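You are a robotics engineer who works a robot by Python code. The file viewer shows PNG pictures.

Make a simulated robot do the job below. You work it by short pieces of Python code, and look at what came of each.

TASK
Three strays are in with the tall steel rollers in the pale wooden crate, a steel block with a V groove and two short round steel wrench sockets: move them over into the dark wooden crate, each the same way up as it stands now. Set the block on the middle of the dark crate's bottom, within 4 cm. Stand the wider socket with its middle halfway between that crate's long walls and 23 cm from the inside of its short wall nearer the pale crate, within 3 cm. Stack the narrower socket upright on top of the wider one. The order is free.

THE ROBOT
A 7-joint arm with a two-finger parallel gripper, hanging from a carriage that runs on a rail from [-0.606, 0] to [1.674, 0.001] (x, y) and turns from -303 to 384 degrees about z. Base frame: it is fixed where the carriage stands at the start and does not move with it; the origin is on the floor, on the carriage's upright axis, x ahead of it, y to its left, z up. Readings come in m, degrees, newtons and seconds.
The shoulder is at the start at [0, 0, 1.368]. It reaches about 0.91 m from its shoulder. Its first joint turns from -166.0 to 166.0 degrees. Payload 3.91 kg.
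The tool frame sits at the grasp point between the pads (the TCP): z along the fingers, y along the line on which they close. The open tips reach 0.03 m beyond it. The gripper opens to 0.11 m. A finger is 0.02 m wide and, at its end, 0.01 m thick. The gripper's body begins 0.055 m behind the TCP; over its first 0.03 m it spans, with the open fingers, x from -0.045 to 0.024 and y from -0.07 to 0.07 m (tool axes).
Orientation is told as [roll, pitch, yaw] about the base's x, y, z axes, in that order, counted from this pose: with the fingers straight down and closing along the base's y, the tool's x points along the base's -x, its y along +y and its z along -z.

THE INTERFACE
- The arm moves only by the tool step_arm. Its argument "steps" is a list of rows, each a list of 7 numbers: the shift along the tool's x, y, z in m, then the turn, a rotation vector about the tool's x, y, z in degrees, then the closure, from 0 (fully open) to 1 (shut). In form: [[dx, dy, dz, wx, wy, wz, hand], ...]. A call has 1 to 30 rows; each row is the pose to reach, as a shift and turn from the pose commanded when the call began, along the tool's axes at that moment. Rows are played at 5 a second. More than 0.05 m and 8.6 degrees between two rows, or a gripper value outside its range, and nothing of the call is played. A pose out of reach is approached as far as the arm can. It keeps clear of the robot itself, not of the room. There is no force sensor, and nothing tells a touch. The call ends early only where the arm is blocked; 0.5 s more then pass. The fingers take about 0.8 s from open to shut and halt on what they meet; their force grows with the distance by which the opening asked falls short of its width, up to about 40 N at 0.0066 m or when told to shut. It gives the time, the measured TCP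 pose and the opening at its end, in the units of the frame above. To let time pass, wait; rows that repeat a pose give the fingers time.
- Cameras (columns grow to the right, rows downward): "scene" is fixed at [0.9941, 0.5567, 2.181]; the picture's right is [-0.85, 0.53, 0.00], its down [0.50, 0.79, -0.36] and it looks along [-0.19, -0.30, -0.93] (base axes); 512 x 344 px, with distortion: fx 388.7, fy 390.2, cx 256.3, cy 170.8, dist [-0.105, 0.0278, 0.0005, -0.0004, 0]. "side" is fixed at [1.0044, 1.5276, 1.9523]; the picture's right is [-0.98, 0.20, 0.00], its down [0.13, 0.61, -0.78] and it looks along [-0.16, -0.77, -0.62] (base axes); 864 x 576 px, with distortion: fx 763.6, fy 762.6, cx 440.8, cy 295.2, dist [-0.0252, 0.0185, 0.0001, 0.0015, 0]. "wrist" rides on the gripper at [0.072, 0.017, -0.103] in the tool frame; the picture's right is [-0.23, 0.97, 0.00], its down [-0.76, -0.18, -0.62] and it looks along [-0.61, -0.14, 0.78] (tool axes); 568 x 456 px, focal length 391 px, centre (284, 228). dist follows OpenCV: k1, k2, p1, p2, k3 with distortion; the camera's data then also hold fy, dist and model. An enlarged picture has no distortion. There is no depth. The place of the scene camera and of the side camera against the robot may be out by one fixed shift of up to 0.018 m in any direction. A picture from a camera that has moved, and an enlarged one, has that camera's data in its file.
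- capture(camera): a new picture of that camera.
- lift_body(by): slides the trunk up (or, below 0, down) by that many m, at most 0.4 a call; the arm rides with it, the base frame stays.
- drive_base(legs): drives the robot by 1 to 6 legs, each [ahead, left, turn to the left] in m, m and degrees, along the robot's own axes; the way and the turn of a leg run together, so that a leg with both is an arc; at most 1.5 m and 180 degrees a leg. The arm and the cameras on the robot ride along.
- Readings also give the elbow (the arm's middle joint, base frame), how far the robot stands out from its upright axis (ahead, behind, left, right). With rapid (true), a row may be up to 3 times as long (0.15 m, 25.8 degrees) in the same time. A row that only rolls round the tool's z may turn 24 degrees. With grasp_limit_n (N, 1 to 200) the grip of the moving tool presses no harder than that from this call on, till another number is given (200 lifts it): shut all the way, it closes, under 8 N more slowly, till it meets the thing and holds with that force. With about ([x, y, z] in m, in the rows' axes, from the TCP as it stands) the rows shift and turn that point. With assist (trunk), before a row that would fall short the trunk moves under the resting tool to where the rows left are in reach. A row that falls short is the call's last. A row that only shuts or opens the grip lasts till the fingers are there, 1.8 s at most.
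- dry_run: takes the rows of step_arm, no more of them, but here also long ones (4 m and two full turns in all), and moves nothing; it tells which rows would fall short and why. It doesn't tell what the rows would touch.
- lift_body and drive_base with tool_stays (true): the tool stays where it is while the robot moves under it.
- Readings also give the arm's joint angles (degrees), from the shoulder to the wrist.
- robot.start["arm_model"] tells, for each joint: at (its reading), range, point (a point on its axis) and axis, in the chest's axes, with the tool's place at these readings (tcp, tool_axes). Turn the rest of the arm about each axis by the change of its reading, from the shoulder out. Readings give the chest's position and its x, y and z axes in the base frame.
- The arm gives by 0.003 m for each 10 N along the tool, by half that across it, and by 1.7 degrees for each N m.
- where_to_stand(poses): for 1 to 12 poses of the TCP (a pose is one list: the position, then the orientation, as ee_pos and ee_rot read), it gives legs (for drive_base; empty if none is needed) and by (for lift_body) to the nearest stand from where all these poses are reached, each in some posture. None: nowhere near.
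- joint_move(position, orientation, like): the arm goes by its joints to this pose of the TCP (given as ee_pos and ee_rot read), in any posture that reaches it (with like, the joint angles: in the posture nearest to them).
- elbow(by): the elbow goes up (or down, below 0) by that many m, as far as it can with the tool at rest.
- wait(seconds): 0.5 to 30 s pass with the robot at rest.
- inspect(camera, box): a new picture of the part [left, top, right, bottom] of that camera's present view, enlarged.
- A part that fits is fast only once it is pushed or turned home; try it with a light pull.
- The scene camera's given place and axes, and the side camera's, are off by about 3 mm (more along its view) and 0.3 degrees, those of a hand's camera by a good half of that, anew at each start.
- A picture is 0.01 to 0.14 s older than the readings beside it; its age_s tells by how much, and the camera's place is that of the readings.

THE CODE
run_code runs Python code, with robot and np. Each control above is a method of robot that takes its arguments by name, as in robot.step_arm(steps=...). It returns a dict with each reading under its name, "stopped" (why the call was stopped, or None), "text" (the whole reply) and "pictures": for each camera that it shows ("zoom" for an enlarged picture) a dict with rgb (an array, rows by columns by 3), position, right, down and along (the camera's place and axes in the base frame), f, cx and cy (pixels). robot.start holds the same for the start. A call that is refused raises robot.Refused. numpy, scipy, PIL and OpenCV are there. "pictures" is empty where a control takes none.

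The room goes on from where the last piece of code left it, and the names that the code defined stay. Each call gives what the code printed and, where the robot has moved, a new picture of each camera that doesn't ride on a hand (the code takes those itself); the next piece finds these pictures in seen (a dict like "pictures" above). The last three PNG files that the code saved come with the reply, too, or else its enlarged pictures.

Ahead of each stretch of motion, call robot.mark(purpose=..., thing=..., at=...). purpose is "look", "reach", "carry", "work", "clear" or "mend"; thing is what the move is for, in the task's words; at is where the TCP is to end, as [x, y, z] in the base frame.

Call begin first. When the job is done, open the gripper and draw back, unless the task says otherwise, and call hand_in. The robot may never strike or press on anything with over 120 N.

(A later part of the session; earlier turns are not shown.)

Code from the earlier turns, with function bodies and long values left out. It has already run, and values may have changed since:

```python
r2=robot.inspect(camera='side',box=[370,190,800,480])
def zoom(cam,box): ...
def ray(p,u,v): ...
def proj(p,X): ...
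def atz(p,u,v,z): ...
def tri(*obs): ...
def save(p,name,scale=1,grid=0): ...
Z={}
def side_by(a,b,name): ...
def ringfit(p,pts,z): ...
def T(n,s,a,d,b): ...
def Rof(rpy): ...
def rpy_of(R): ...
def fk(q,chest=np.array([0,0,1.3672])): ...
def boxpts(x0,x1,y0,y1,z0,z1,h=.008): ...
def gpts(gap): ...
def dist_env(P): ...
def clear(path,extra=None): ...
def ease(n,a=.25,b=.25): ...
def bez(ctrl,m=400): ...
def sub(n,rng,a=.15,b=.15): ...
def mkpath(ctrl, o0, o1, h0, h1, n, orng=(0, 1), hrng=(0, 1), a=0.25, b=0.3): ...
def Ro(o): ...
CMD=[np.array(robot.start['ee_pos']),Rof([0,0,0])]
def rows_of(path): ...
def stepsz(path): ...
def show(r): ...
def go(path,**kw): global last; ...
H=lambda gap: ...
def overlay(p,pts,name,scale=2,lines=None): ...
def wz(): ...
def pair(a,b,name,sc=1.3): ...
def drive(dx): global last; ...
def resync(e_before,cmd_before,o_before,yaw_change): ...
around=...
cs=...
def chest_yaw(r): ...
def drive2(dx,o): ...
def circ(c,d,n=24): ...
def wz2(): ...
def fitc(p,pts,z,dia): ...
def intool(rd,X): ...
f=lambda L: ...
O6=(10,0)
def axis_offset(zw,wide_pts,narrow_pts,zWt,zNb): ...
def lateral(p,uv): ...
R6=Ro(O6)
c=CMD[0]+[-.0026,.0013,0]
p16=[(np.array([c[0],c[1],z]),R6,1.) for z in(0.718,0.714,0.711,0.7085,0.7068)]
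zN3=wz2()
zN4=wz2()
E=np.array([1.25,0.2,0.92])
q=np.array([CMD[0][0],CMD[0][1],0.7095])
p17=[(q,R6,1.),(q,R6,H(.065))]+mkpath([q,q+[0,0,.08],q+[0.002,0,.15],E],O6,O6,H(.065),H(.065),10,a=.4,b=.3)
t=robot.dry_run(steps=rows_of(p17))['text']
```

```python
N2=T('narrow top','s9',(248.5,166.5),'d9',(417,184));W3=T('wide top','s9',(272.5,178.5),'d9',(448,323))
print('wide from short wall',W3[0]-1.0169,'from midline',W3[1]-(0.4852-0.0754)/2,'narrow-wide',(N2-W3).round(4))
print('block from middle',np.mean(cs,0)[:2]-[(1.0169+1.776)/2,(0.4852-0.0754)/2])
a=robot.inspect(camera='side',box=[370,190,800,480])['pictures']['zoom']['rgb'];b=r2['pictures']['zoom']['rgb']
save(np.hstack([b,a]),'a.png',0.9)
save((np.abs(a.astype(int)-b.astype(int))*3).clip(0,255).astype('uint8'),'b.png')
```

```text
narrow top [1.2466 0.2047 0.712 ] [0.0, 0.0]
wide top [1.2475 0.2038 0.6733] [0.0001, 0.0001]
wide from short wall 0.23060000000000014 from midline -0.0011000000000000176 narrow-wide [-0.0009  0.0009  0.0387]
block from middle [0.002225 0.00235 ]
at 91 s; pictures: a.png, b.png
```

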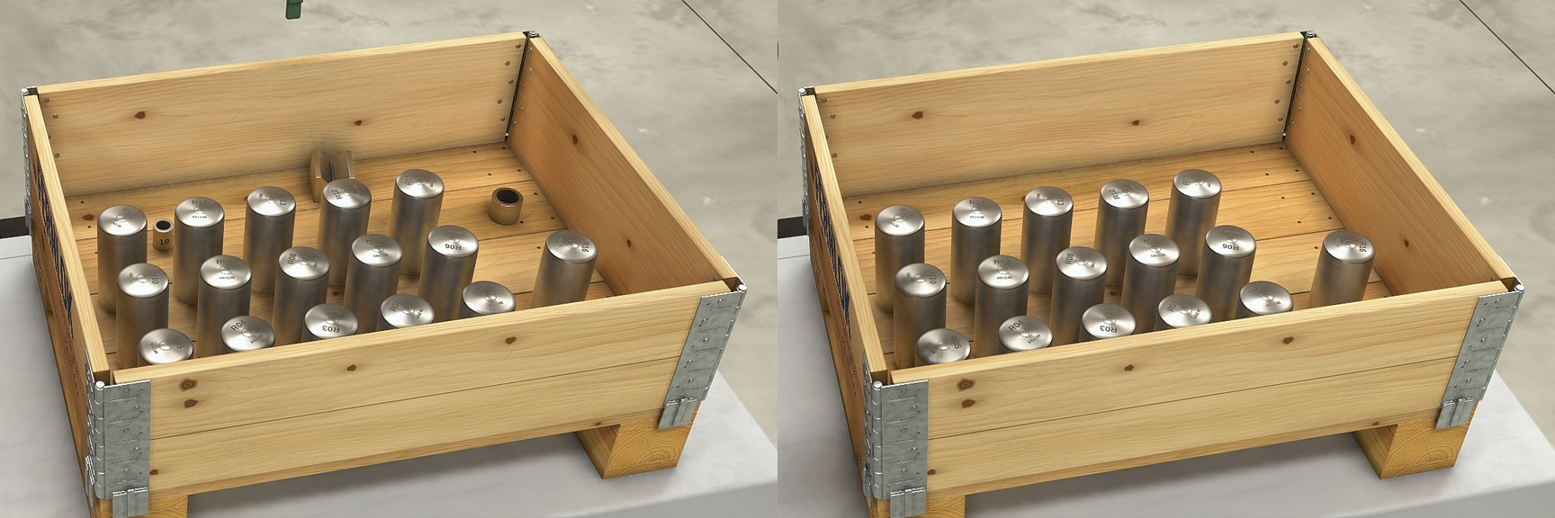

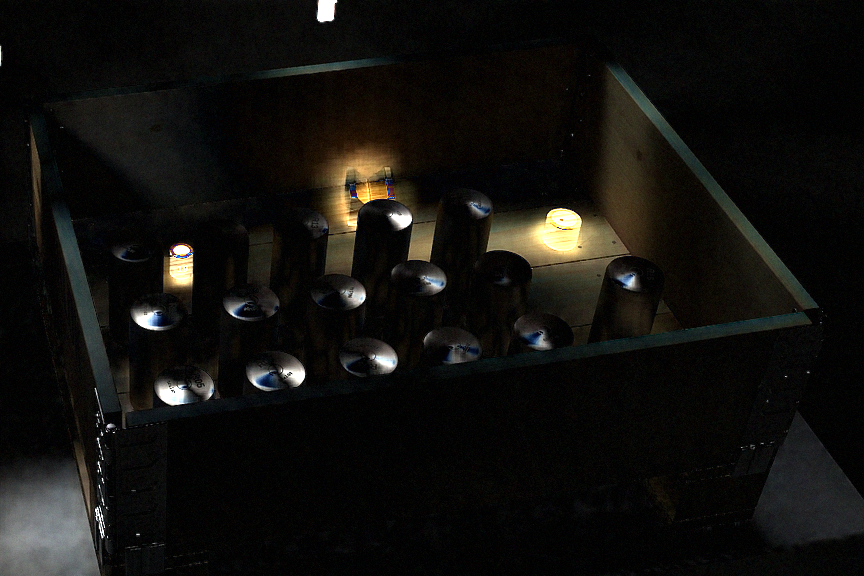

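Request:
hand_in()

```text
Handed in.
```

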